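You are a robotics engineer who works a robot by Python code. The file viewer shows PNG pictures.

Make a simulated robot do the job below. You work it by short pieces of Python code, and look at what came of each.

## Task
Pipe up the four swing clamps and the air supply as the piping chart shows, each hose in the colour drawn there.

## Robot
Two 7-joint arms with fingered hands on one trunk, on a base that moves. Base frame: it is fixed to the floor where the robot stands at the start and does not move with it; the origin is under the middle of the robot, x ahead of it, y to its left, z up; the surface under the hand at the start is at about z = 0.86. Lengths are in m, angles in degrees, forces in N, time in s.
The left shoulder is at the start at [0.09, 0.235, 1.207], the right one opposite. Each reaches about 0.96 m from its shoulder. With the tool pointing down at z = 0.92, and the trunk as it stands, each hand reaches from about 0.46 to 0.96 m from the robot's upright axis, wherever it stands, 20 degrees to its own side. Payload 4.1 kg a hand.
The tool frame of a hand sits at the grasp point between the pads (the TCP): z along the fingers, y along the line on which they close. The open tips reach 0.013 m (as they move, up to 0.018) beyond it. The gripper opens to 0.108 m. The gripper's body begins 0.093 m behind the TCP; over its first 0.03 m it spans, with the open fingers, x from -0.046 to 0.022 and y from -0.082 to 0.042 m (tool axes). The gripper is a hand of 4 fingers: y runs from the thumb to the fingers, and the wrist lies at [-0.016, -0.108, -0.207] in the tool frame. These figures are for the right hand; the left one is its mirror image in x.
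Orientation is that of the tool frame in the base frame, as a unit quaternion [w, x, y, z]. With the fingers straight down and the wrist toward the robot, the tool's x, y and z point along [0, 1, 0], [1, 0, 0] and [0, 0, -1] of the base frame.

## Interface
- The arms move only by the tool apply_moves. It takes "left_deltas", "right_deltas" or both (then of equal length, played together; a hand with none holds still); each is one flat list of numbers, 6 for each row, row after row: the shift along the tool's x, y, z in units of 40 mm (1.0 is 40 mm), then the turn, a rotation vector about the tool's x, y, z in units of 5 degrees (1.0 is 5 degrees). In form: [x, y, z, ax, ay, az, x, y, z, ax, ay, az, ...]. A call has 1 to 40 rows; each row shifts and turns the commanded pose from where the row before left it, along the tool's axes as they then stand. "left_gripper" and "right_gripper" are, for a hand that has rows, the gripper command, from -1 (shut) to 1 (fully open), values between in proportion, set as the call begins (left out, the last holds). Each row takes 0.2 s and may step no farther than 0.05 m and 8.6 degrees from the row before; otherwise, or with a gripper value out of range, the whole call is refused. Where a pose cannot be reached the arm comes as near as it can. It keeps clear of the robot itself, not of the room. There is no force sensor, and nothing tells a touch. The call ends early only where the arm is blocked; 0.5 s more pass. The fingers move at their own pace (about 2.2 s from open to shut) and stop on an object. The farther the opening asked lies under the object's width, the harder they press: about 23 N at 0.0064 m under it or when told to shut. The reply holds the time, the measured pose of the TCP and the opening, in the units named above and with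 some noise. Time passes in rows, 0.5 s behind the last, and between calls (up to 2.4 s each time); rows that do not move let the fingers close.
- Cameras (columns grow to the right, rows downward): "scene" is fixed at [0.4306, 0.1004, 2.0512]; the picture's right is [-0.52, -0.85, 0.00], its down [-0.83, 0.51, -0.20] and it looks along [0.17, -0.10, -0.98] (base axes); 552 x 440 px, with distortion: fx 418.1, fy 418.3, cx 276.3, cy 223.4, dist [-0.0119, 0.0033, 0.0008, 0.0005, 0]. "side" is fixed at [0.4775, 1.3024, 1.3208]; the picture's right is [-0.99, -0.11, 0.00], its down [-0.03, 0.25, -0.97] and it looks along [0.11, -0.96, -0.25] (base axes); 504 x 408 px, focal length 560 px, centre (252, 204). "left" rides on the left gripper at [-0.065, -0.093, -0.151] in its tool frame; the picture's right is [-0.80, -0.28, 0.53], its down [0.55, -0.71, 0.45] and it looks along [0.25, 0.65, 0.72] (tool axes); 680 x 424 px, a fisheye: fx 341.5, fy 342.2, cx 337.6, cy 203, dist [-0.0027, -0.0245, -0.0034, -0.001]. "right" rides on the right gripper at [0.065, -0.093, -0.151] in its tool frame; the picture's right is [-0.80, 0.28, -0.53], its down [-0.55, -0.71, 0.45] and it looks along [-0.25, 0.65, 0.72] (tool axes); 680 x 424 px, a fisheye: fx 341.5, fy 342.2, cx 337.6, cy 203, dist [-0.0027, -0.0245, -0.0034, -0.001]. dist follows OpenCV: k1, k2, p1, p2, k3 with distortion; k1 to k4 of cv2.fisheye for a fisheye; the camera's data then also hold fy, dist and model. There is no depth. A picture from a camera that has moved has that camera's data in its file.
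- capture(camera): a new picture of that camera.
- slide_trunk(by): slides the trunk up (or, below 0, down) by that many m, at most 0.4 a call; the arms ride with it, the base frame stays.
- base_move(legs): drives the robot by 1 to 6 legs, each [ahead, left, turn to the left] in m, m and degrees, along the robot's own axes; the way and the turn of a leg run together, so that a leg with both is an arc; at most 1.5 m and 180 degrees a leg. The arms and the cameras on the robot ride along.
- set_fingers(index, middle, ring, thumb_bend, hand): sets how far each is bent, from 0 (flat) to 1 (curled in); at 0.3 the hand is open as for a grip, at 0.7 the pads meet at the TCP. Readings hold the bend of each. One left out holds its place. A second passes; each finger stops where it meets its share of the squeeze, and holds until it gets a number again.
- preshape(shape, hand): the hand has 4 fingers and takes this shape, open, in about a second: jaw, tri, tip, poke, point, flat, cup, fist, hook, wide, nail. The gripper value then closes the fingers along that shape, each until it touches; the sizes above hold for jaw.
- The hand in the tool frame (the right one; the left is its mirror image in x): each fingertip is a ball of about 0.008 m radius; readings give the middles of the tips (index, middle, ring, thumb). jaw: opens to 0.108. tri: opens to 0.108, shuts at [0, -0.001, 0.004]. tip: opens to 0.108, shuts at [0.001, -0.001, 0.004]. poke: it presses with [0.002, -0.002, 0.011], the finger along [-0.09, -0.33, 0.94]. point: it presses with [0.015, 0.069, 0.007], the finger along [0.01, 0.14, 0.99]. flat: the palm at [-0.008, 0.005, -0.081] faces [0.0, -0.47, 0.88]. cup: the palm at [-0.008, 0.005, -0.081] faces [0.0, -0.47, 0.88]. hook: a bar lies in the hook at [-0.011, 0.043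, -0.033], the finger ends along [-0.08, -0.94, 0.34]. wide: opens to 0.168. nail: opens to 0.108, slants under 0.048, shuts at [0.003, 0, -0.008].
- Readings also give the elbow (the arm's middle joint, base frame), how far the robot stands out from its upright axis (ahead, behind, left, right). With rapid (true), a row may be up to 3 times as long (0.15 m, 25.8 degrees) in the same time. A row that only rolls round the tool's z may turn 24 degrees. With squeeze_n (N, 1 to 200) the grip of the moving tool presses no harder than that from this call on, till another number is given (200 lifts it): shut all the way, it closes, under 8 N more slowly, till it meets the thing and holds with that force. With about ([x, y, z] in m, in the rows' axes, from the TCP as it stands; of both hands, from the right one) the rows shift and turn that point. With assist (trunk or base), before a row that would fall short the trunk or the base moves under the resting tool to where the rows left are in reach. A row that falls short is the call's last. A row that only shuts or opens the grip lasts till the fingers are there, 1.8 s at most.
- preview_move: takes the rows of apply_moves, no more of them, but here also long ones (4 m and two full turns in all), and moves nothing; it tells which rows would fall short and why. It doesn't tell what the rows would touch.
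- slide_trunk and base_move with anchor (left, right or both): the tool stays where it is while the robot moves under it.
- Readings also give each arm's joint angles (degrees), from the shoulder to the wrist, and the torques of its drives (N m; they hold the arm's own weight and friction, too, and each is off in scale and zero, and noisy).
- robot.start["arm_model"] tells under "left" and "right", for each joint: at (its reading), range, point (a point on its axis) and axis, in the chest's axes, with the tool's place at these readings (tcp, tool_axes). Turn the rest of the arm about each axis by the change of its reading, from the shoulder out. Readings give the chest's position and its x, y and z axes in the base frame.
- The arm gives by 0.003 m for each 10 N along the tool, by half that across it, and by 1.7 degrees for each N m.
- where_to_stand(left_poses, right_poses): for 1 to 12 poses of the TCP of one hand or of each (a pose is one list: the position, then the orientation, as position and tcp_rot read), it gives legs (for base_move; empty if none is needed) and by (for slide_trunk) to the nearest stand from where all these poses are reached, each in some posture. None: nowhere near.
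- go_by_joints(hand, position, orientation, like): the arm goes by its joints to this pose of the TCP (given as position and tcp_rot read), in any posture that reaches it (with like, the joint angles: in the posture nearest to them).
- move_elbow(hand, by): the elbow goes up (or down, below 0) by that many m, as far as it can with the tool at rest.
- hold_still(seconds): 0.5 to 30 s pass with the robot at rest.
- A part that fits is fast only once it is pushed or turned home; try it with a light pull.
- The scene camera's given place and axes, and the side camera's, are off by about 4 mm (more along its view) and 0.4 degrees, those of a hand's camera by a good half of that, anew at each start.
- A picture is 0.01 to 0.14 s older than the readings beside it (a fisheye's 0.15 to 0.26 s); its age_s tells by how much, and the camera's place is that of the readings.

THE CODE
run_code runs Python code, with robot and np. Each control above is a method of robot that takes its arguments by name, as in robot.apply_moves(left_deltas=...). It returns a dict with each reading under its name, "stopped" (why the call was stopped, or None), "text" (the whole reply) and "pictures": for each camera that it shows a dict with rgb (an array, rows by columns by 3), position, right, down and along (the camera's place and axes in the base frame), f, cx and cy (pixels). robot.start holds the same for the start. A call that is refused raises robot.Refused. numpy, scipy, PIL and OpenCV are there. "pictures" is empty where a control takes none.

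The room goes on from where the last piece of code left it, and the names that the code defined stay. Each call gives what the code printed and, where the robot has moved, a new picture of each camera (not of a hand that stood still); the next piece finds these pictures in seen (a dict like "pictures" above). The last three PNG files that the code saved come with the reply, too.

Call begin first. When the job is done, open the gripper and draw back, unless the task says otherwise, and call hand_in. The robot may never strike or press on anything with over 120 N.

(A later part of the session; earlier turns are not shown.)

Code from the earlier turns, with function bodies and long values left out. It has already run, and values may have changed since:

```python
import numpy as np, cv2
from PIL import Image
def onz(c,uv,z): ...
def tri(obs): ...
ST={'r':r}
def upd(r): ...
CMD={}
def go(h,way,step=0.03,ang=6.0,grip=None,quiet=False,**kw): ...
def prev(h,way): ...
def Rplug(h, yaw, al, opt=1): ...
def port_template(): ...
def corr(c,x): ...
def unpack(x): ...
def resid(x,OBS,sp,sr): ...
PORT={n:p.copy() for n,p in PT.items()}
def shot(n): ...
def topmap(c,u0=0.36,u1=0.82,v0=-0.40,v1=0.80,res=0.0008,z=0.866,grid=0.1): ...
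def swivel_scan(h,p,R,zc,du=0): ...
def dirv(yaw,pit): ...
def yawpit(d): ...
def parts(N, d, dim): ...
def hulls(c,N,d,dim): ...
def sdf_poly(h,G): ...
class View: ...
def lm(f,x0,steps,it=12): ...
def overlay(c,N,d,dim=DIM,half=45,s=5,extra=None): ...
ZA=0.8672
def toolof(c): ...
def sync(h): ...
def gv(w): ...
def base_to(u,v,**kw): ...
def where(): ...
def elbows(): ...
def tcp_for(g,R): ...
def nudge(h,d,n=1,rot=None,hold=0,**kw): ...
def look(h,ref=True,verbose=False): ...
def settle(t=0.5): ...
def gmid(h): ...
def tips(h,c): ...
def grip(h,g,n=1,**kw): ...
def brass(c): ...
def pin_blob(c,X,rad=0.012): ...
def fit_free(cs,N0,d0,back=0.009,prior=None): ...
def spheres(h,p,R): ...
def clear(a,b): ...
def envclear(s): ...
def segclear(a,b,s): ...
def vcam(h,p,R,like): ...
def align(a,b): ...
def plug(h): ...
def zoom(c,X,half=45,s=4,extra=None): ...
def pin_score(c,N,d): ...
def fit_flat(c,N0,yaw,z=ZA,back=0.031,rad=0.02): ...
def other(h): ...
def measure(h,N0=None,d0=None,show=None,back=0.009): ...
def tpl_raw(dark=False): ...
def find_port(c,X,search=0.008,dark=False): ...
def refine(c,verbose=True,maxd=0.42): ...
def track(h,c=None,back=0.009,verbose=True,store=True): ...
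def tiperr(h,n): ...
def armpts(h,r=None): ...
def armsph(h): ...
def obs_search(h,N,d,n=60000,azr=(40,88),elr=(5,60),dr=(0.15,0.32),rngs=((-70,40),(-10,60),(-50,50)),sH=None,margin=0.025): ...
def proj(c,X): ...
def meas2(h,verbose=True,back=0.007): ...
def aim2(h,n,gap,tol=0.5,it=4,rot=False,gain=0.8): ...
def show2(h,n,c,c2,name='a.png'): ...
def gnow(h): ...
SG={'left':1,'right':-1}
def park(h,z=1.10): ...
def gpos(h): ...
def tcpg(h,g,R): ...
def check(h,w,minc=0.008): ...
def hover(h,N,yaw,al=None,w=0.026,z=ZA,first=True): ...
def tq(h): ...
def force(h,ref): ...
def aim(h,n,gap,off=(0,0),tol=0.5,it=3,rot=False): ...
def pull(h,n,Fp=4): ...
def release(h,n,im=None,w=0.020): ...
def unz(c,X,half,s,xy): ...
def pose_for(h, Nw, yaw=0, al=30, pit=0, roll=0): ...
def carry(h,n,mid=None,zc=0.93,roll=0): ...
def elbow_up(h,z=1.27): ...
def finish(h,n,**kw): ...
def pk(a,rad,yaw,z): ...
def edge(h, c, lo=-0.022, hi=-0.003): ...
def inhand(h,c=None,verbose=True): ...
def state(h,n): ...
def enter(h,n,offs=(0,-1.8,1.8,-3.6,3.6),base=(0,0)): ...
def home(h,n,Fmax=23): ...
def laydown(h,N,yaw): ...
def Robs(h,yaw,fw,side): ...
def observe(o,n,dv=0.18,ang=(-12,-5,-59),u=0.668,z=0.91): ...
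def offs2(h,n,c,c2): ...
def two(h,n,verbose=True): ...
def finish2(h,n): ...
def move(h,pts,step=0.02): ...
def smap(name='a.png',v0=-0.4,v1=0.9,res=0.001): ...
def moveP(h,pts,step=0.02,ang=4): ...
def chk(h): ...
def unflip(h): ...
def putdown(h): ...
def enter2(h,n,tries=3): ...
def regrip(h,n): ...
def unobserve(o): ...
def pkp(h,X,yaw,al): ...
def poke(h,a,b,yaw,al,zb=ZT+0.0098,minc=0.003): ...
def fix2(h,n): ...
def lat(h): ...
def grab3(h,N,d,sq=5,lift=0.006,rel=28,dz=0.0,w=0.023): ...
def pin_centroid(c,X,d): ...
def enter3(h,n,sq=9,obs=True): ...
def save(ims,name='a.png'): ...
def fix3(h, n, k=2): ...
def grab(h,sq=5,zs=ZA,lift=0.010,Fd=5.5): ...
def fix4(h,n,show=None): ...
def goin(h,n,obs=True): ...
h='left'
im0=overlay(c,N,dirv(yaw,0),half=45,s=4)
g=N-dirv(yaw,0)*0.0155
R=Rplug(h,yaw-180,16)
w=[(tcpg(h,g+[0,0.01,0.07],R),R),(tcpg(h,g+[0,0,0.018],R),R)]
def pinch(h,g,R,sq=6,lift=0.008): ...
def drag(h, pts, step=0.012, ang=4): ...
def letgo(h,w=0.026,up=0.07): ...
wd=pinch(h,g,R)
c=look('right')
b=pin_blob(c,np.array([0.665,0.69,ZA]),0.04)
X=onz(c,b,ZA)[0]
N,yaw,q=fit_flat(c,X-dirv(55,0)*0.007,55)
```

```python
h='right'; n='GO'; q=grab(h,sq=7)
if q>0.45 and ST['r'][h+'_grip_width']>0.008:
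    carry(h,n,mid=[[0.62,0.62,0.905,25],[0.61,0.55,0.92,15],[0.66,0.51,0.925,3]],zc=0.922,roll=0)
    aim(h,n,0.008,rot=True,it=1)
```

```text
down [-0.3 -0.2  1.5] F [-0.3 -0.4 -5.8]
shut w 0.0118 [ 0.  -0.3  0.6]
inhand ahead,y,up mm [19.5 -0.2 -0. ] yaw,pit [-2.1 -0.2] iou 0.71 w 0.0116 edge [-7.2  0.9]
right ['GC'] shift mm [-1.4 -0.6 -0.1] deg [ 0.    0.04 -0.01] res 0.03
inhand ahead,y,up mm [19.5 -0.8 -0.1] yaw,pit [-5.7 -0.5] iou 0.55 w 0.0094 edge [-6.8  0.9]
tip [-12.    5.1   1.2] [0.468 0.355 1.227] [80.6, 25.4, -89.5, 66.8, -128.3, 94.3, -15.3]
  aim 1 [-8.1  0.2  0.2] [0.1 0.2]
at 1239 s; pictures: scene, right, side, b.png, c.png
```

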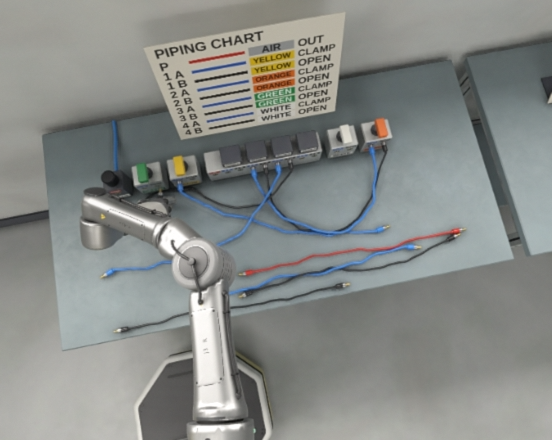

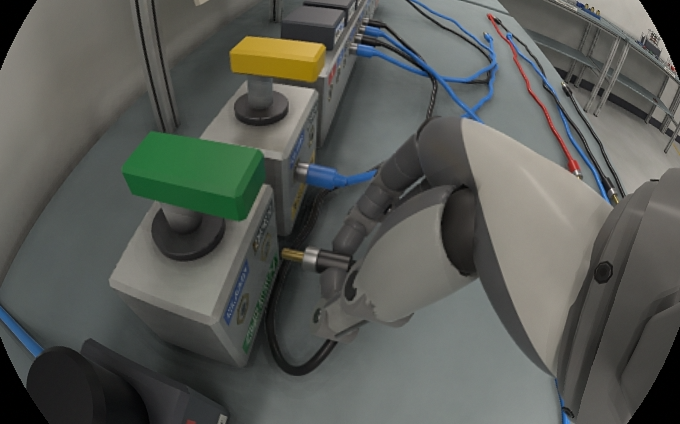

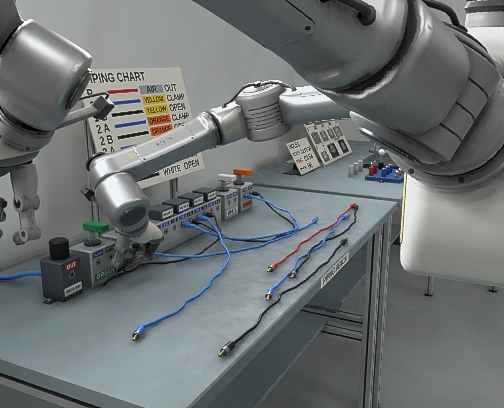

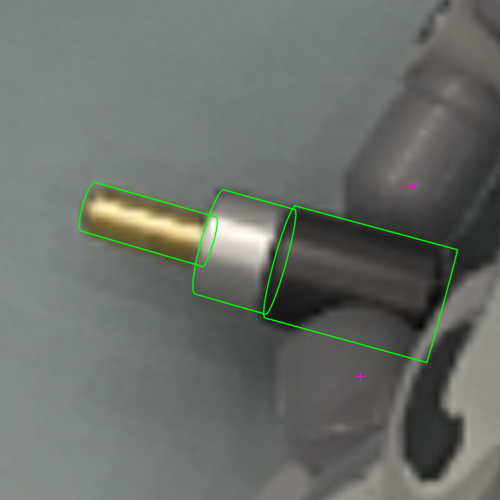

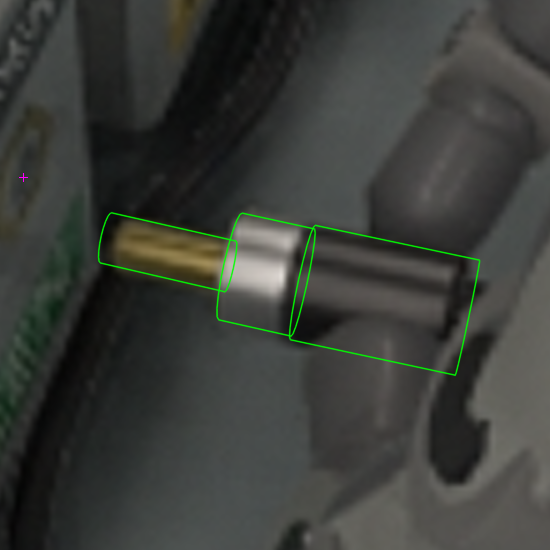

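```python
def obs_auto(o,n,dv=0.178,z=0.912,u=0.668):
    look(o,False); s=SG[o]; v=PORT[n][1]+s*dv; hh=other(o); sH=np.vstack([spheres(hh,*CMD[hh]),armsph(hh)])
    for ang in [(-12,-5,-59),(-6,-5,-59),(0,-5,-55),(8,-5,-55)]:
        R=Robs(o,*ang); w=[([0.64,v+s*0.10,1.0],Robs(o,*(np.array(ang)*0.5))),([u-0.01,v+s*0.04,z+0.035],R),([u,v,z],R)]
        cl=min(clear(spheres(o,np.array(a[0]),a[1]),sH) for a in w); ec=min(envclear(spheres(o,np.array(a[0]),a[1]))[2:].min() for a in w)
        if cl>0.015 and ec>0.008 and prev(o,w).startswith('every'): break
    else: raise Exception('no observing pose %s %s'%(cl,ec))
    go(o,w,step=0.04,ang=8,quiet=True); settle(); print('observer',ang,round(cl,3),elbows()[o],ST['r'][o+'_joint angles'])
obs_auto('left',n); c,c2,q=fix2(h,n); fix4(h,n,'a.png'); print(c.get('ports'),c2.get('ports'))
```

```text
observer (-12, -5, -59) 0.084 [0.315 1.031 1.016] [35.7, 32.5, -35.8, 68.5, -78.8, 42.0, -171.7]
inhand ahead,y,up mm [19.5 -0.7 -0.1] yaw,pit [-6.6 -0.6] iou 0.47 w 0.0094 edge [-6.8  0.8]
 fix2 along ray mm 7.2 two [-3.5 -7.5] q 0.47 0.31
 fix2 along ray mm 0.3 two [-3.6 -7.6] q 0.47 0.34
 fix4 tip [-8.5 -3.6 -8. ] dir [ -5.5 -12. ] centroid-fit [-0.7 -1.1] 0.33 w 0.0094
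['GC', 'YO'] ['AIR', 'GC', 'GO']
at 1243 s; pictures: scene, left, side, a.png
```

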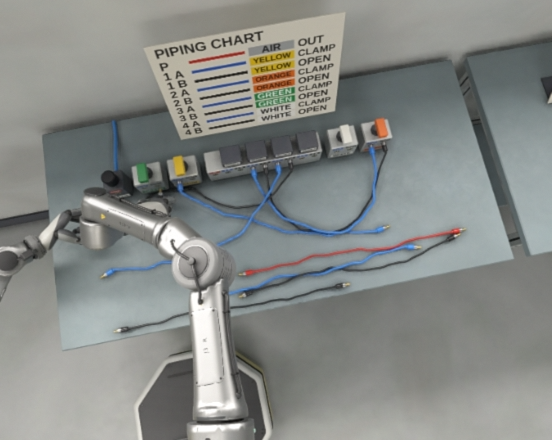

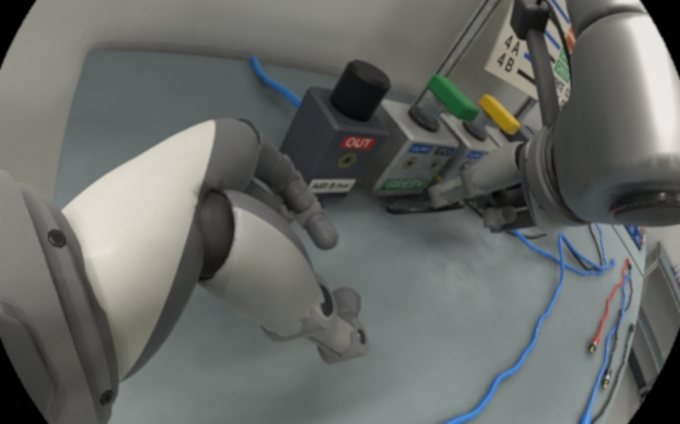

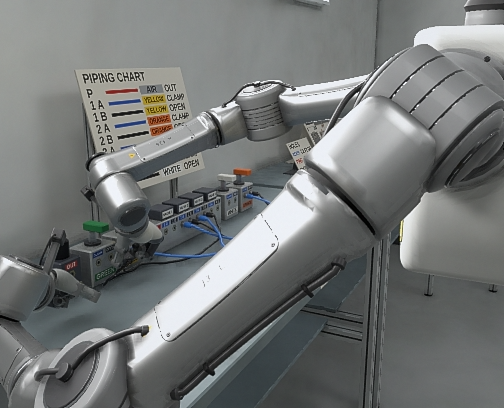

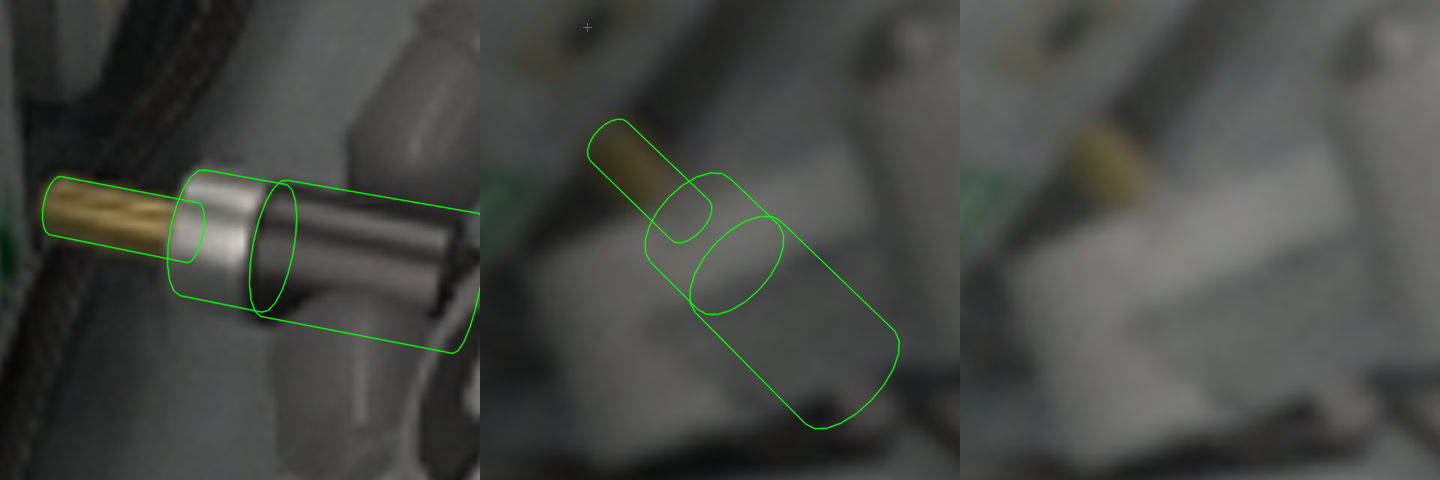

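```python
aim(h,n,0.007,rot=True,it=1); fix4(h,n); aim(h,n,0.0055,tol=0.4,it=2); c,c2=fix4(h,n,'a.png'); print(c.get('ports'),c2.get('ports'),elbows())
```

```text
aim 1 [-5.9 -0.4 -0.8] [-0.4 -0.3]
 fix4 tip [-6.9 -0.3 -0.5] dir [-2.  -3.1] centroid-fit [-1.  -1.6] 0.36 w 0.0094
  aim 2 [-6.3  0.7  1.2] [-2.  -3.1]
 fix4 tip [-5.9  0.3  0.7] dir [-1.4 -2.3] centroid-fit [-1.1 -1.7] 0.36 w 0.0094
['GC'] ['AIR', 'GC'] {'left': array([0.315, 1.031, 1.016]), 'right': array([0.466, 0.347, 1.225])}
at 1247 s; pictures: scene, right, side, a.png
```

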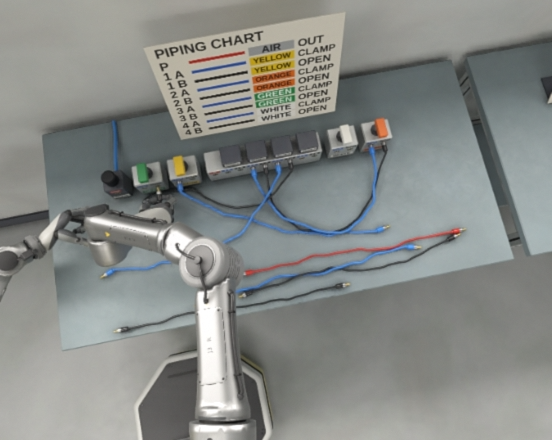

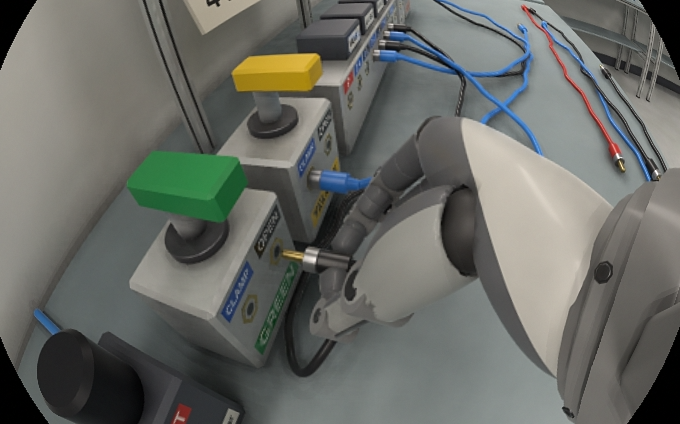

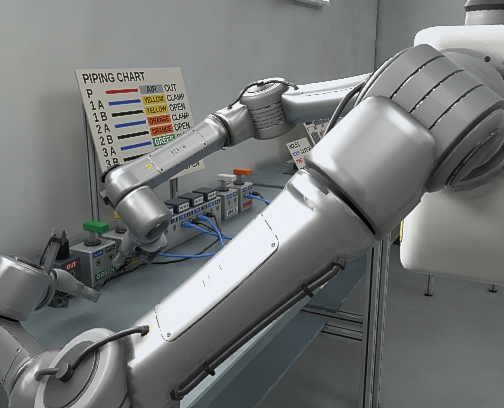

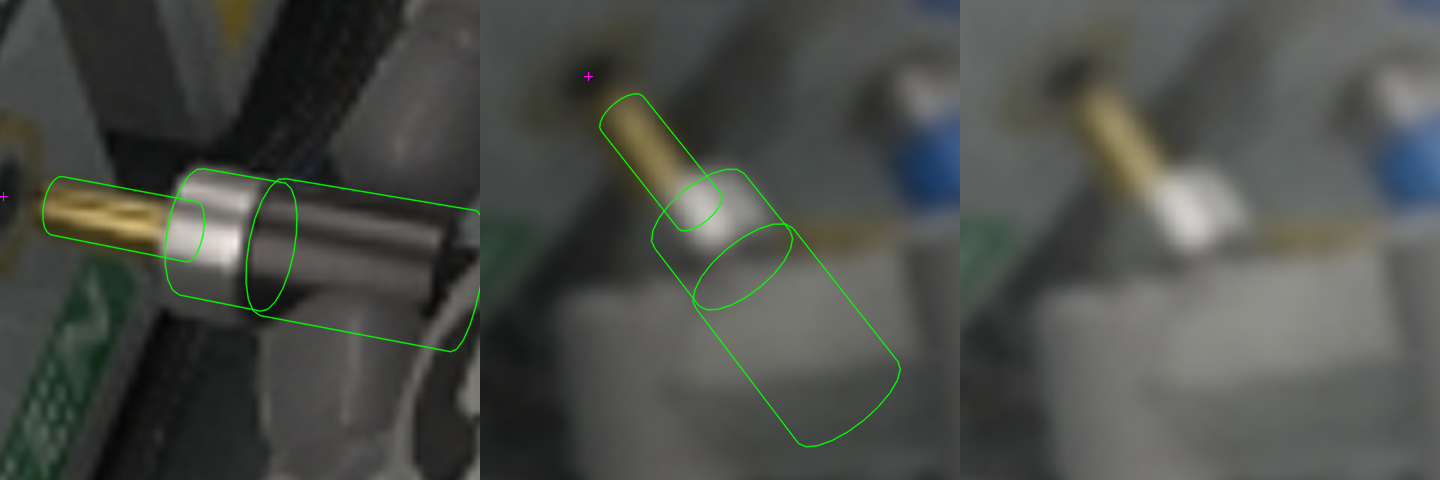

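```python
aim(h,n,0.004,tol=0.45,it=2); ok=goin(h,n); print(ok)
```

```text
aim 2 [-3.6 -0.6 -0.8] [-1.4 -2.2]
  in [ 0.1 -0.4 -1.1] F [-0.5  0.3  0.7] slip 0.0 depth 0.1 w 0.0095
  in [ 2.  -0.3 -1.1] F [1.5 0.3 0.2] slip 0.6 depth 1.4 w 0.0098
  in [2.8 1.1 0.1] F [2.8 0.5 0.5] slip 0.8 depth 2.0 w 0.0093
  in [ 4.4 -0.6 -0.3] F [4.2 0.5 0.7] slip 1.2 depth 3.2 w 0.0092
True
at 1254 s; pictures: scene, right, side, c.png
```

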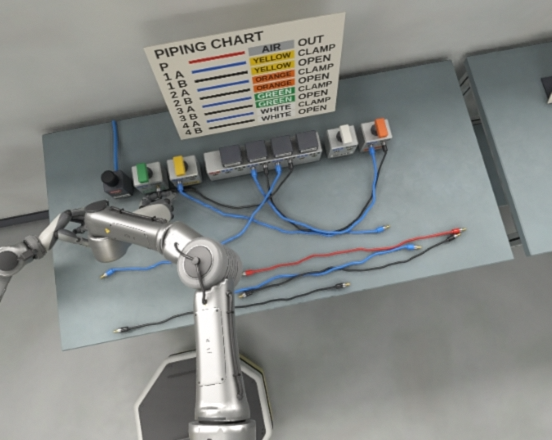

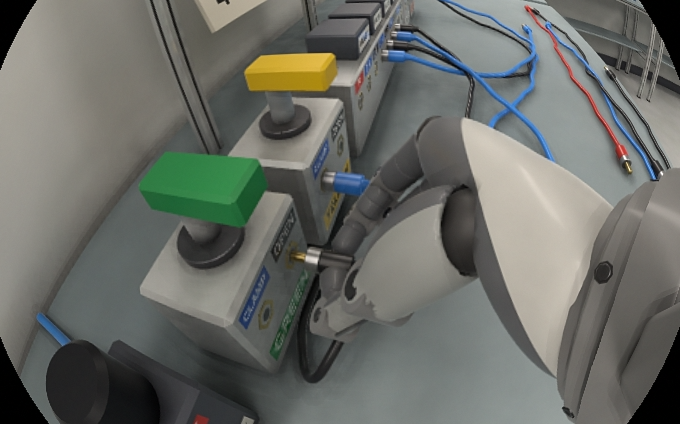

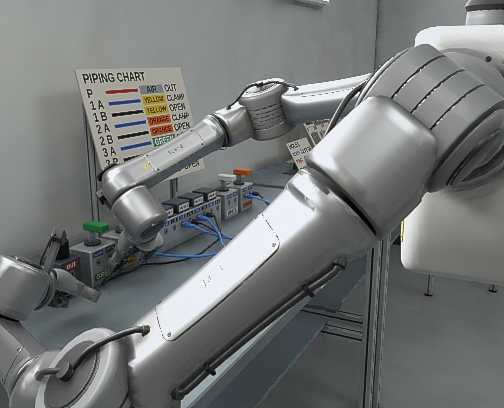

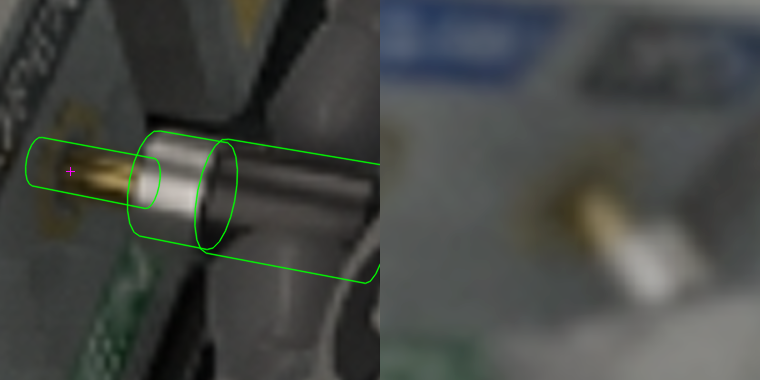

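```python
def deep(h,n):
    grip(h,-1,1,squeeze_n=13); ims=[]
    for k in range(4):
        nudge(h,[0.0018,0,0],n=2); settle(); c,F,e,sl,dep,g=state(h,n); print('  in',e.round(1),'F',F.round(1),'slip',round(sl,1),'depth',round(dep,1),'w',ST['r'][h+'_grip_width'])
        if F[0]>11 or sl>2.8 or dep>6.3: break
    if dep<5.0: save([overlay(c,*plug(h),half=38,s=5,extra=[PORT[n]])],'e.png'); print('shallow'); return False
    if not regrip(h,n): return False
    return finish2(h,n)
ok=deep(h,n); print(ok)
```

```text
in [ 6.4 -0.4 -0.7] F [ 5.5  0.7 -0.5] slip 1.6 depth 4.8 w 0.0086
  in [ 7.4 -0.4 -0.8] F [ 5.9  0.8 -1.2] slip 1.6 depth 5.8 w 0.0086
  in [ 7.9 -0.3 -0.2] F [ 9.9  0.7 -0.9] slip 2.0 depth 5.9 w 0.0096
  in [ 9.3 -0.3 -0.4] F [12.   0.6 -2.6] slip 2.8 depth 6.5 w 0.01
  half [ 9.3 -0.3 -0.4] F [12.   0.6 -2.6] slip 2.8 depth 6.5 w 0.01
regrip g [-20.8  -0.8  -0.1] depth 8.4 F [ 0.   0.3 -0.3] w 0.0089
 push 0 [ 9.4 -0.3 -0.8] F [ 5.   0.2 -0.6] slip 0.4 depth 9.0 0.7 w 0.01
 push 1 [10.2 -0.6 -0.4] F [ 8.5 -0.6  0.9] slip 0.8 depth 9.4 0.72 w 0.01
 push 2 [11.  -0.2 -0.5] F [12.2 -0.8  0. ] slip 1.0 depth 10.0 0.67 w 0.0099
 push 3 [12.4 -0.1 -0.6] F [13.6  0.5  2. ] slip 1.2 depth 11.2 0.68 w 0.01
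 push 4 [16.2  0.3 -1.4] F [10.9  1.5  0. ] slip 1.0 depth 15.2 0.59 w 0.01
 push 5 [16.6  0.2 -1.3] F [15.2  1.4  1.2] slip 1.4 depth 15.2 0.59 w 0.0099
 push 6 [16.6  0.5 -0.9] F [17.6  1.6  2.3] slip 1.6 depth 15.0 0.59 w 0.01
 pull [14.3 -0.1  0.1] F [-5.2 -1.3  1.9]
DONE GO
True
at 1292 s; pictures: scene, right, side, c.png, a.png, b.png
```

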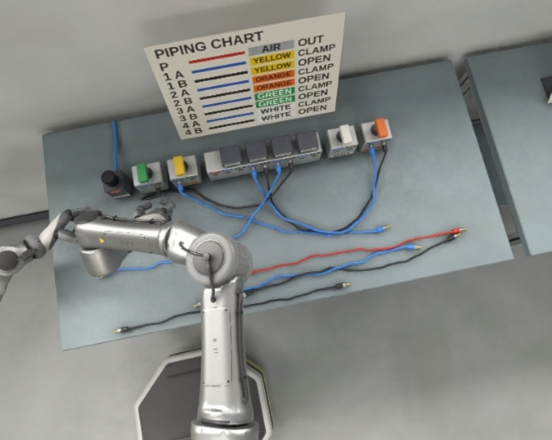

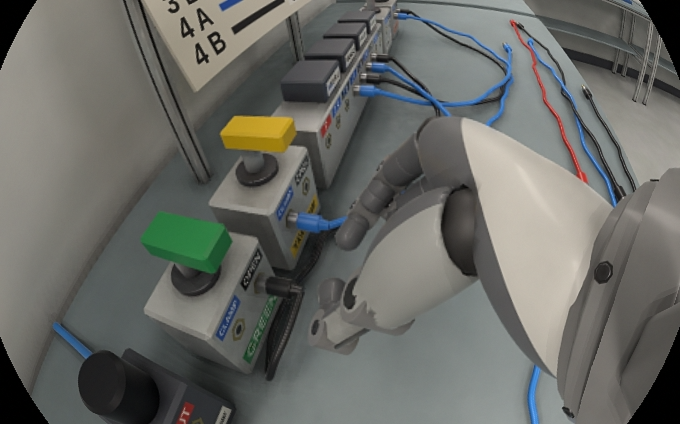

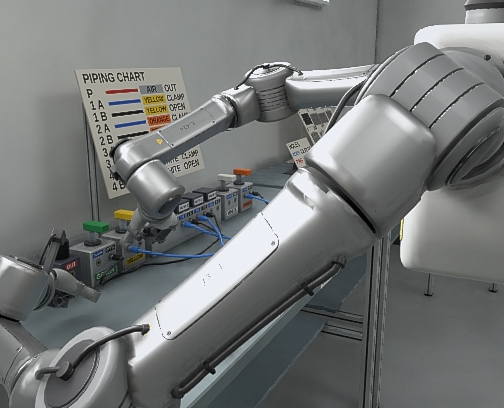

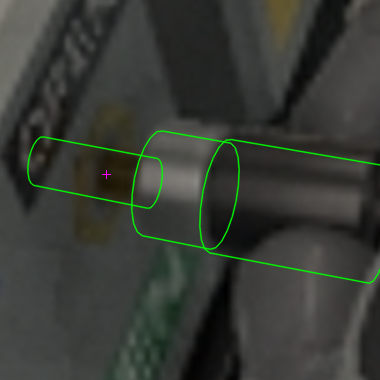

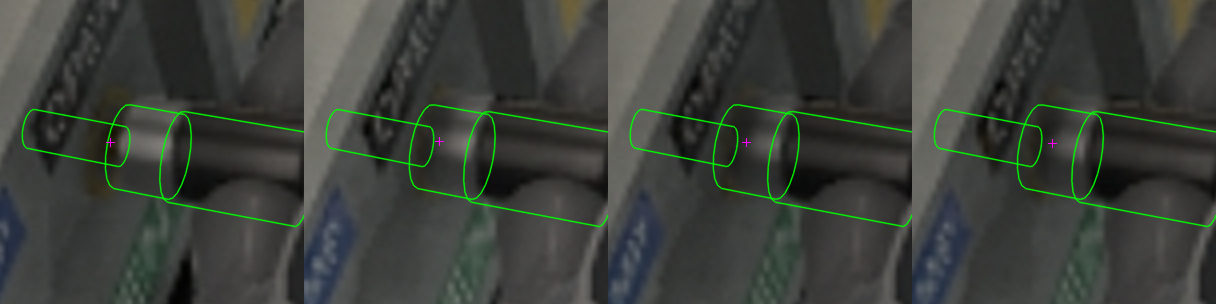

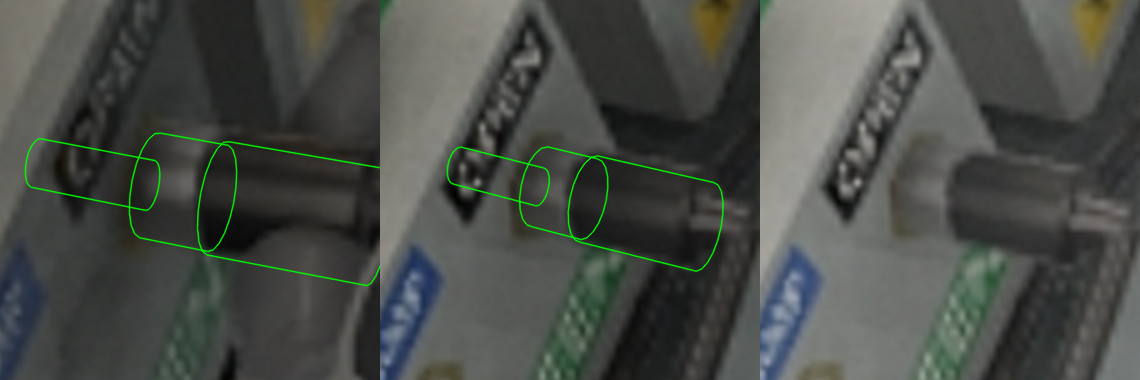

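```python
look(h,False); R=Rplug(h,50,25); go(h,[(np.array([0.64,0.48,1.02]),R)],quiet=True); settle()
c=look('right'); c2=look('left')
save([zoom(c,np.array([0.74,0.52,0.88]),110,3),zoom(c2,np.array([0.74,0.52,0.88]),110,3)],'a.png')
Image.fromarray(topmap(c,0.50,0.85,0.10,0.70,0.0006,grid=0.05)).save('b.png')
```

```text
at 1294 s; pictures: scene, right, side, a.png, b.png
```

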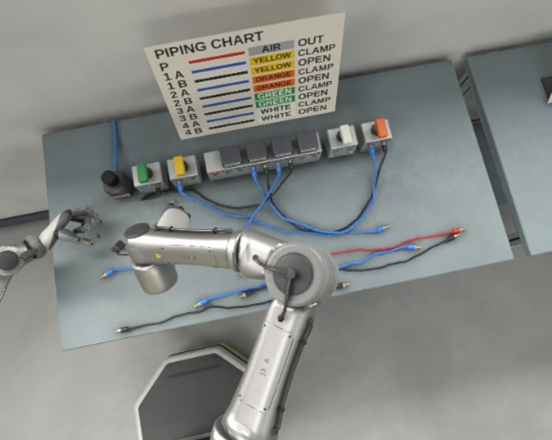

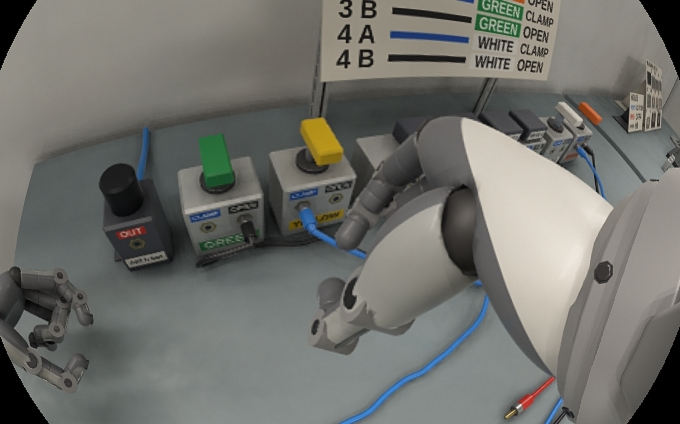

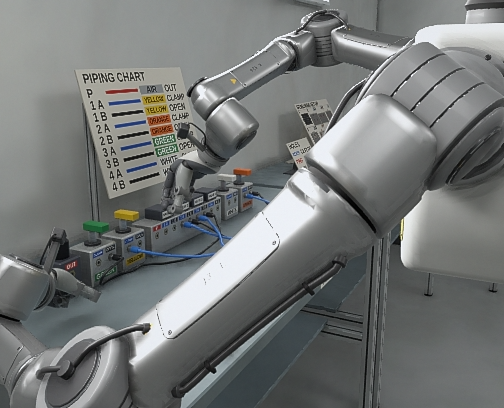

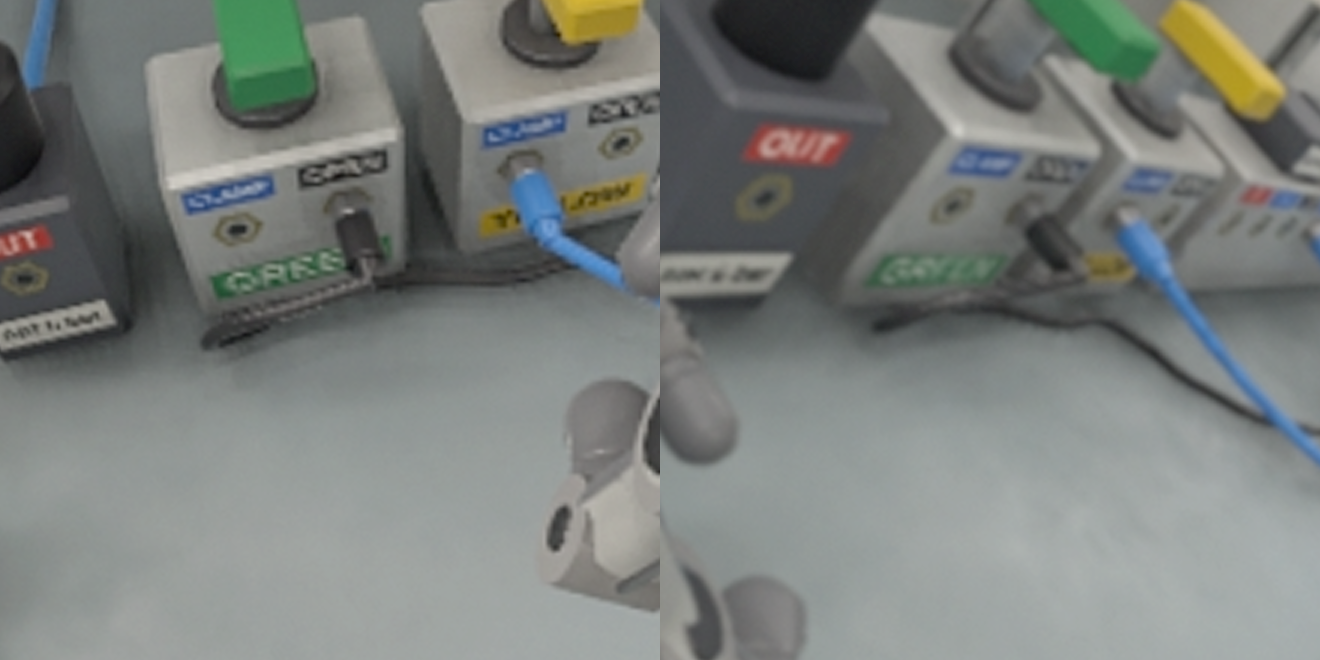

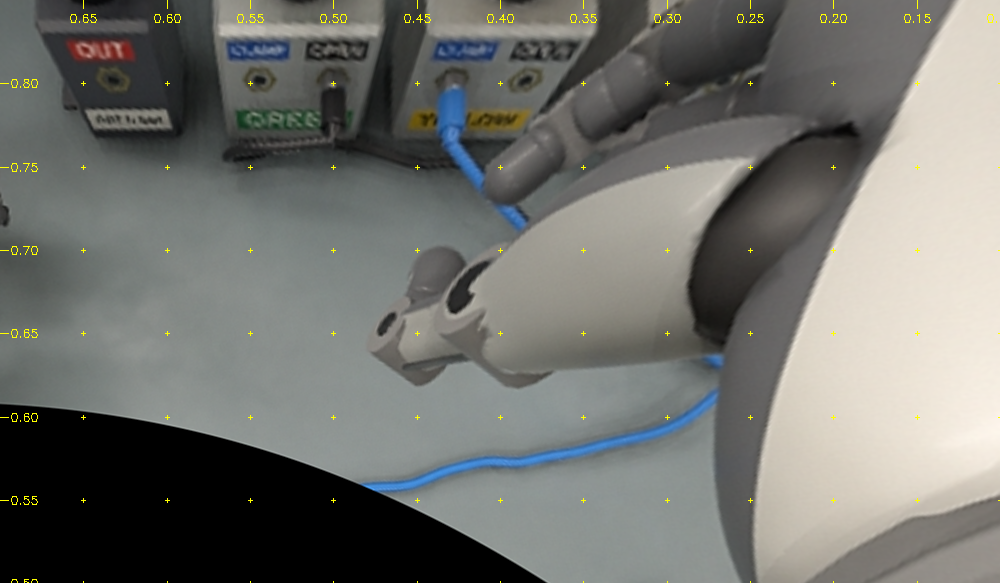

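```python
X0=np.array([0.74,0.52,0.88])
print(tri([(c,unz(c,X0,110,3,(207,343))),(c2,unz(c2,X0,110,3,(875-660,326)))]))
look(h,False); R=Rplug(h,75,15); go(h,[(np.array([0.64,0.20,1.06]),R)],quiet=True); settle()
c=look('right'); Image.fromarray(topmap(c,0.50,0.85,0.10,0.70,0.0006,grid=0.05)).save('b.png'); print(elbows())
```

```text
(array([0.7511, 0.5633, 0.8733]), [array([0. , 0.1]), array([-0. , -0.1])])
{'left': array([0.315, 1.03 , 1.017]), 'right': array([0.23 , 0.048, 1.394])}
at 1298 s; pictures: scene, right, side, b.png
```

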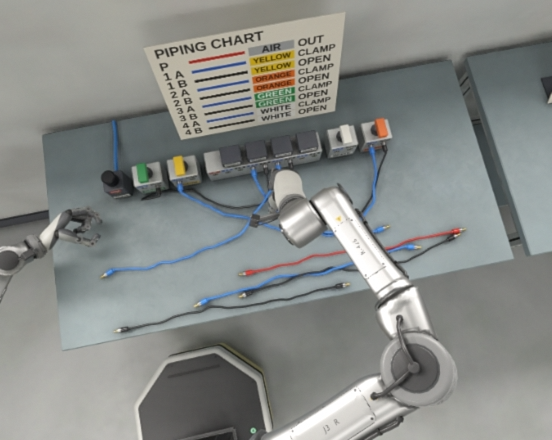

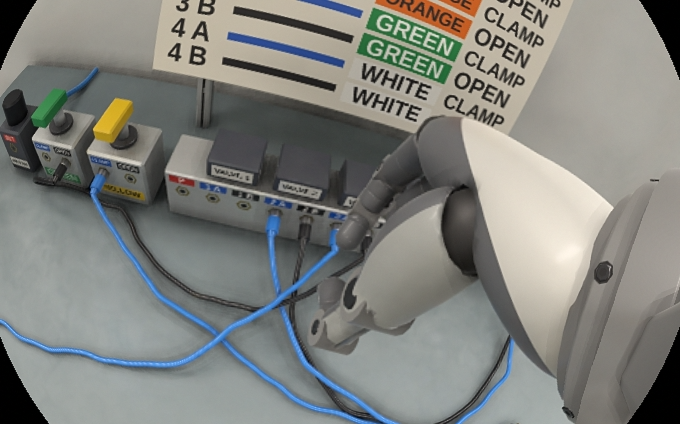

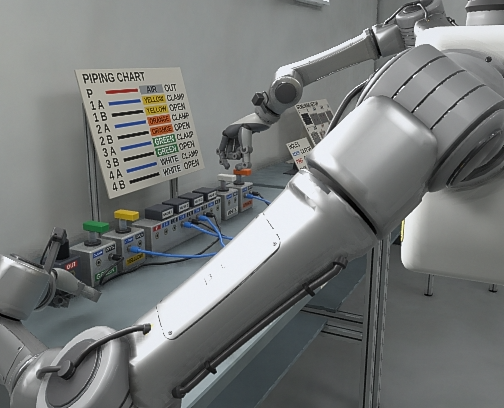

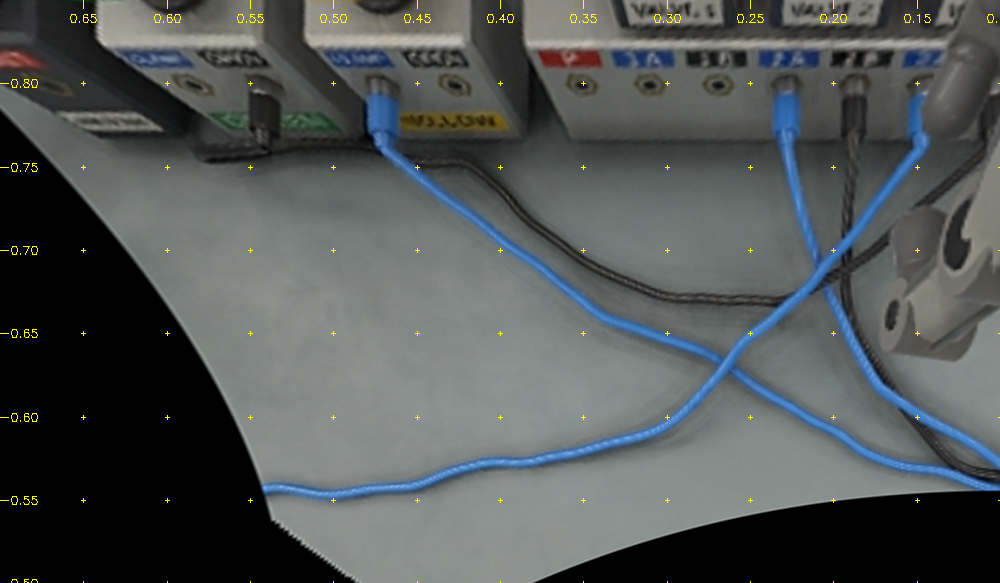

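```python
upd(robot.preshape(shape='poke',hand='right')); settle()
print(envclear(spheres(h,*pkp(h,[0.732,0.345,0.871],50,12))).round(3))
poke(h,[0.732,0.345],[0.618,0.352],50,12)
look(h,False); R=Rplug(h,75,15); go(h,[(np.array([0.64,0.22,1.06]),R)],quiet=True); upd(robot.preshape(shape='nail',hand='right')); grip(h,gv(0.022),2); settle()
c=look('right'); Image.fromarray(topmap(c,0.50,0.85,0.10,0.70,0.0006,grid=0.05)).save('b.png'); save([zoom(look('left'),X0,110,3)])
```

```text
[0.013 0.013 0.011 0.005 0.007 0.017 0.036 0.065 0.028 0.04  0.025 0.029 0.066 0.091 0.108 0.081 0.108]
[0.7309 0.3431 0.871 ]
at 1320 s; pictures: scene, right, side, b.png, a.png
```

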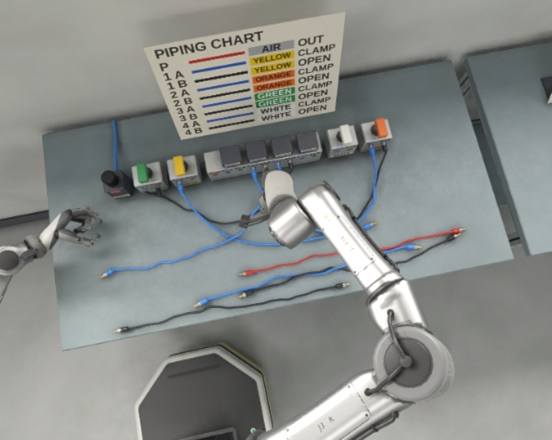

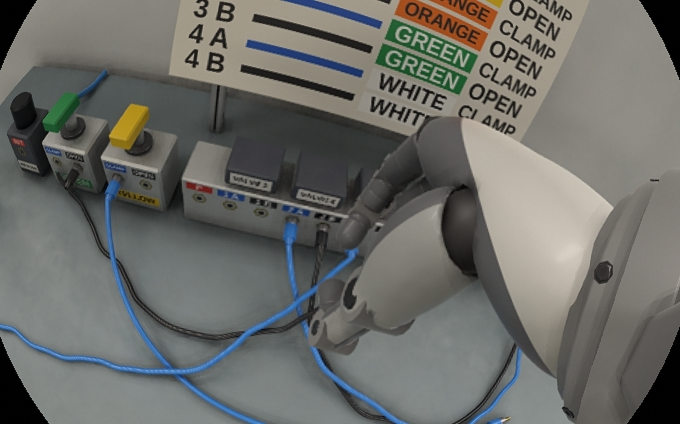

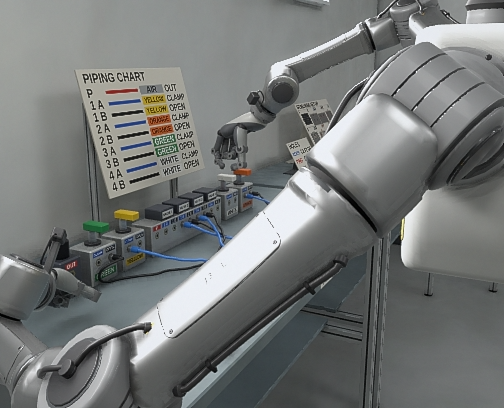

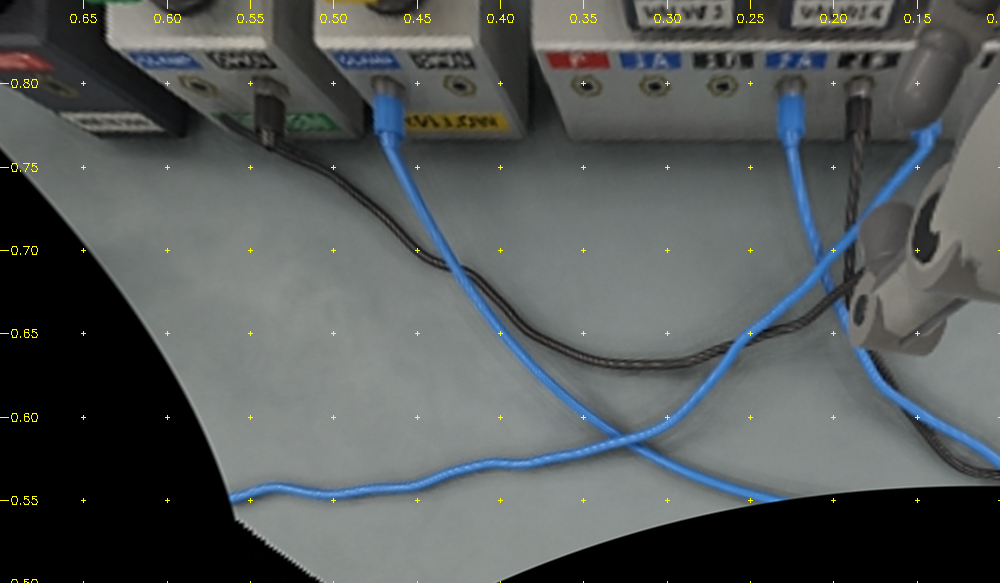

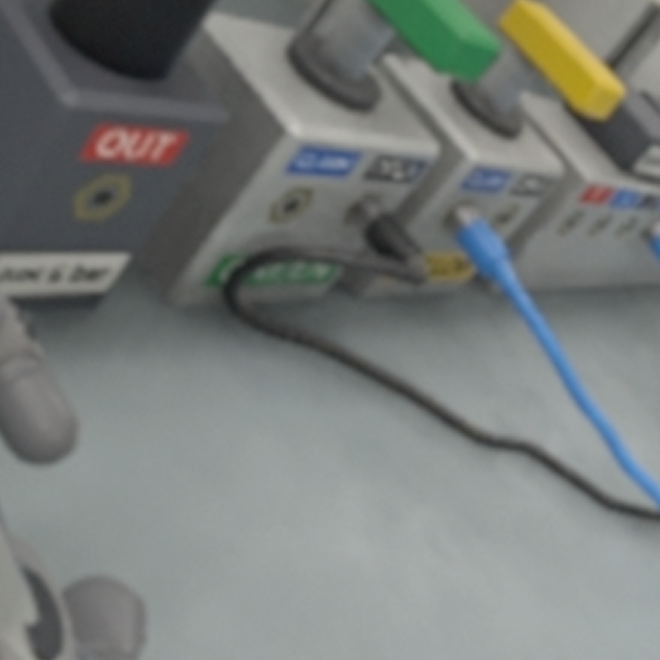

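```python
o='left'; look(o,False); p,R=CMD[o]; go(o,[(p+[-0.02,0.03,0.06],R)],quiet=True); upd(robot.preshape(shape='poke',hand='left')); settle()
print(ST['r']['left_fingertips'])
yw,al=-40,38
w=[pkp(o,[0.70,0.62,0.95],yw,al),pkp(o,[0.745,0.585,0.895],yw,al),pkp(o,[0.7555,0.578,0.874],yw,al),pkp(o,[0.7555,0.515,0.873],yw,al)]
print(prev(o,w)[:100]); 
for a in w[2:]: print(envclear(spheres(o,*a)).round(3))
print(spheres(o,*w[-1]).round(3)[:11])
look(h,False); go(h,[(np.array([0.62,0.33,1.03]),Rplug(h,60,25))],quiet=True); settle(); c=look(h); save([zoom(c,X0,80,4)])
print(clear(spheres(o,*w[-1]),np.vstack([spheres(h,*CMD[h]),armsph(h)])))
```

```text
[[-0.0028, -0.0011, 0.003], [0.0101, -0.0036, -0.0513], [0.0269, -0.0075, -0.0602], [-0.0059, -0.0041, -0.0444]]
every row is in reach
left fingertips at the last pose, as now bent (base frame): [[0.881, 0.223, 0.
[ 0.     0.013 -0.005 -0.002  0.009  0.014  0.028  0.05   0.019  0.022  0.025  0.031  0.069  0.087  0.096  0.099  0.124]
[ 0.     0.012 -0.005 -0.002  0.009  0.013  0.027  0.049  0.019  0.021  0.025  0.031  0.069  0.086  0.095  0.098  0.124]
[[0.756 0.528 0.882 0.009]
 [0.737 0.509 0.882 0.009]
 [0.757 0.541 0.892 0.013]
 [0.753 0.557 0.913 0.014]
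 [0.739 0.568 0.937 0.017]
 [0.717 0.495 0.884 0.01 ]
 [0.704 0.503 0.904 0.016]
 [0.68  0.516 0.934 0.025]
 [0.728 0.548 0.906 0.018]
 [0.711 0.562 0.902 0.02 ]
 [0.72  0.578 0.914 0.02 ]]
0.09959636615876047
at 1326 s; pictures: scene, right, left, side, a.png
```

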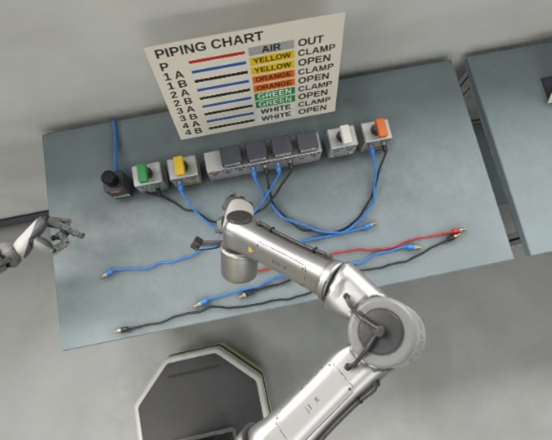

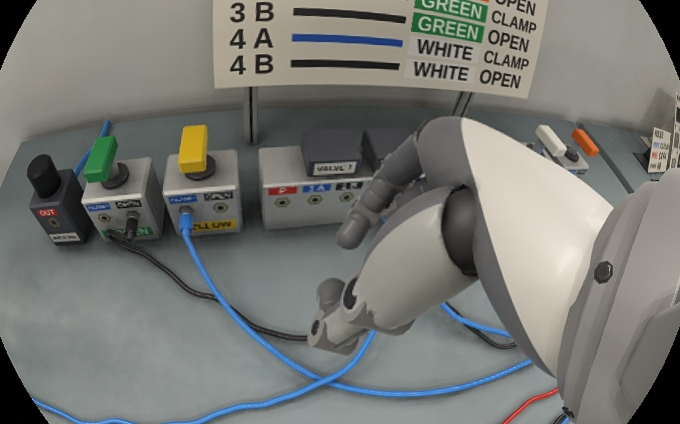

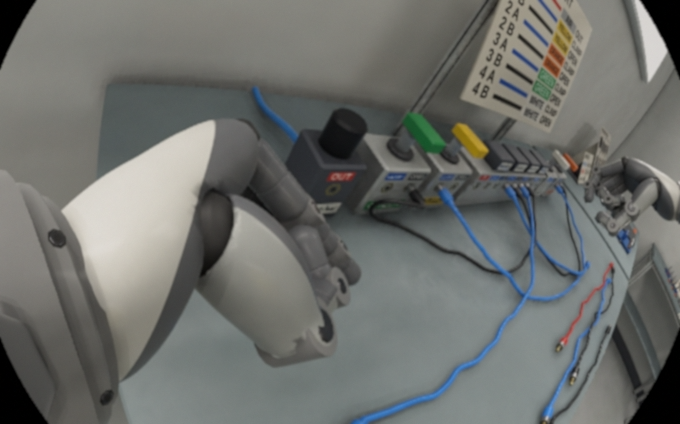

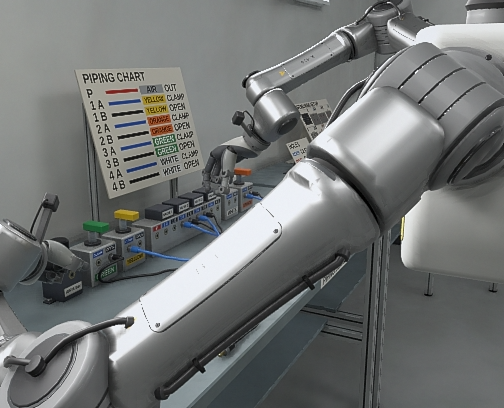

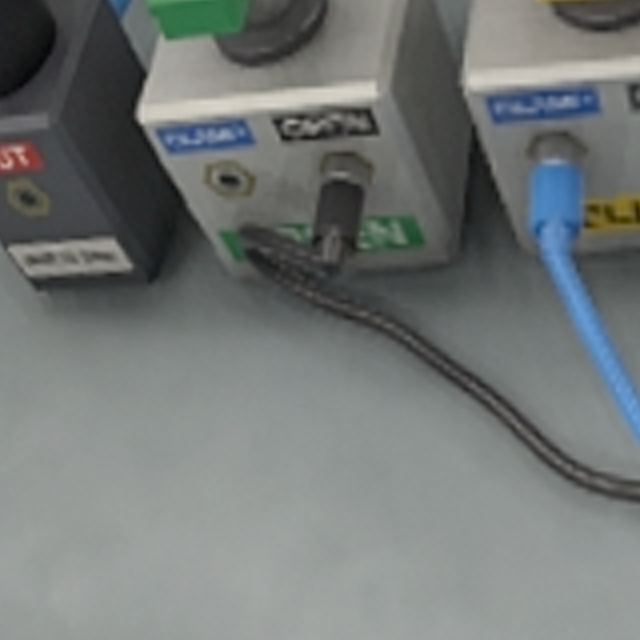

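```python
yw,al=-32,38; look(o)
go(o,[pkp(o,[0.70,0.62,0.95],yw,al),pkp(o,[0.742,0.585,0.895],yw,al)],step=0.025,quiet=True); settle(); look(o)
go(o,[pkp(o,[0.756,0.574,0.876],yw,al)],step=0.006,quiet=True); settle(); look(o); ref=tq(o); ims=[zoom(look(h),X0,70,3)]
for v_ in(0.545,0.522):
    go(o,[pkp(o,[0.756,v_,0.875],yw,al)],step=0.005,quiet=True); settle(); look(o); print(force(o,ref).round(1)); ims.append(zoom(look(h),X0,70,3))
save(ims)
```

```text
[-0.   0.3 -0.5]
[ 1.9  1.1 -1.6]
at 1336 s; pictures: scene, left, side, a.png
```

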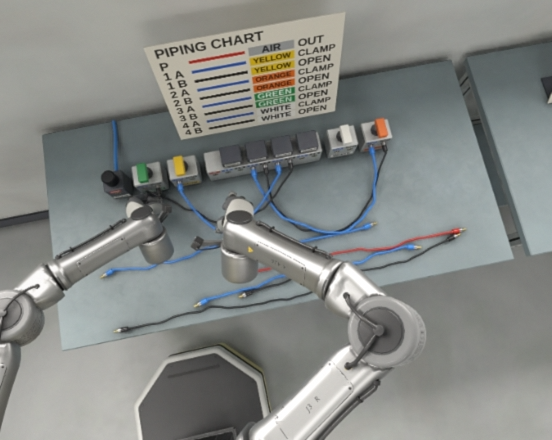

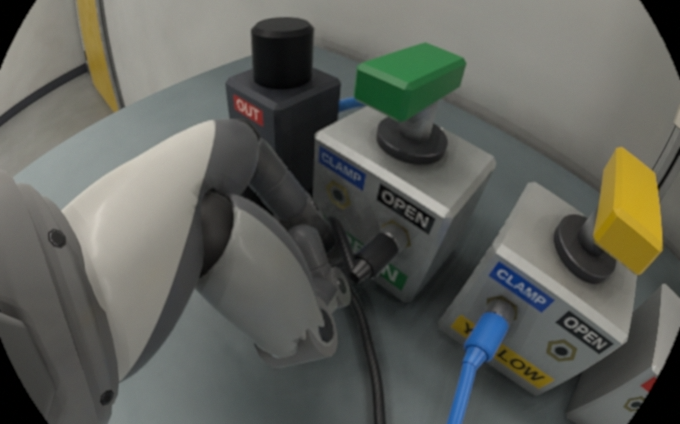

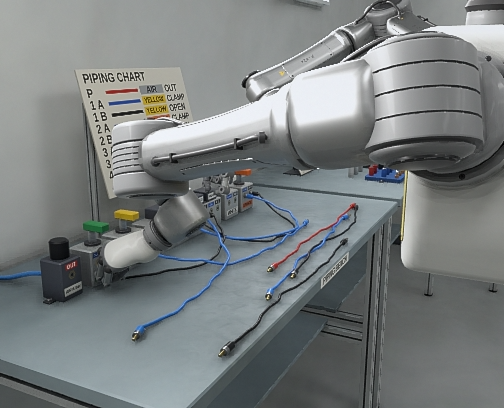

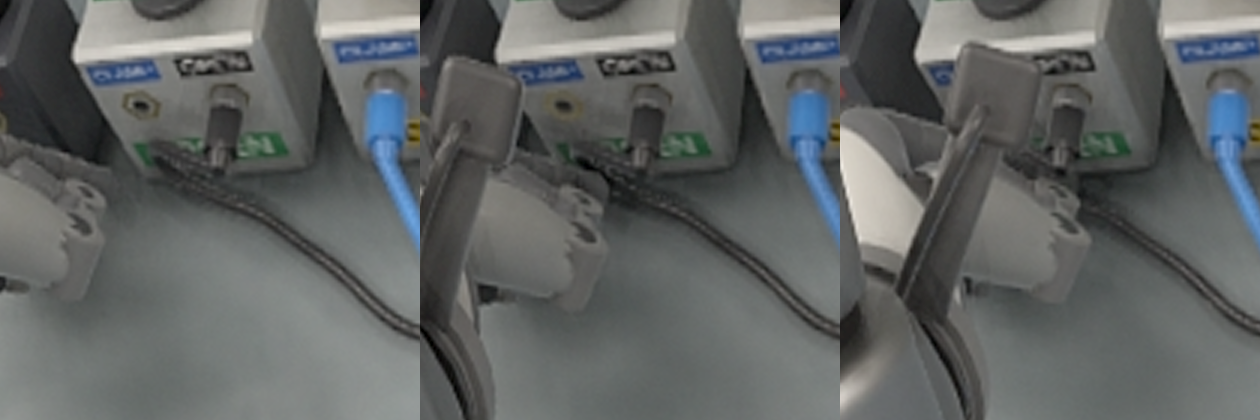

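```python
go(o,[pkp(o,[0.745,0.56,0.877],yw,al),pkp(o,[0.70,0.56,0.92],yw,al),pkp(o,[0.68,0.52,0.96],-10,20)],step=0.012,quiet=True); settle()
c=look(o); c2=look(h); Image.fromarray(topmap(c,0.60,0.80,0.35,0.62,0.0003,grid=0.05,z=0.8644)).save('b.png'); Image.fromarray(topmap(c2,0.60,0.80,0.35,0.62,0.0003,grid=0.05,z=0.8644)).save('a.png')
for a in ([0.725,0.455,0.871],[0.60,0.53,0.871]): print(clear(spheres(o,*pkp(o,a,-10,15)),np.vstack([spheres(h,*CMD[h]),armsph(h)])))
```

```text
-0.0325623569764286
0.03266954329572195
at 1341 s; pictures: scene, left, side, b.png, a.png
```

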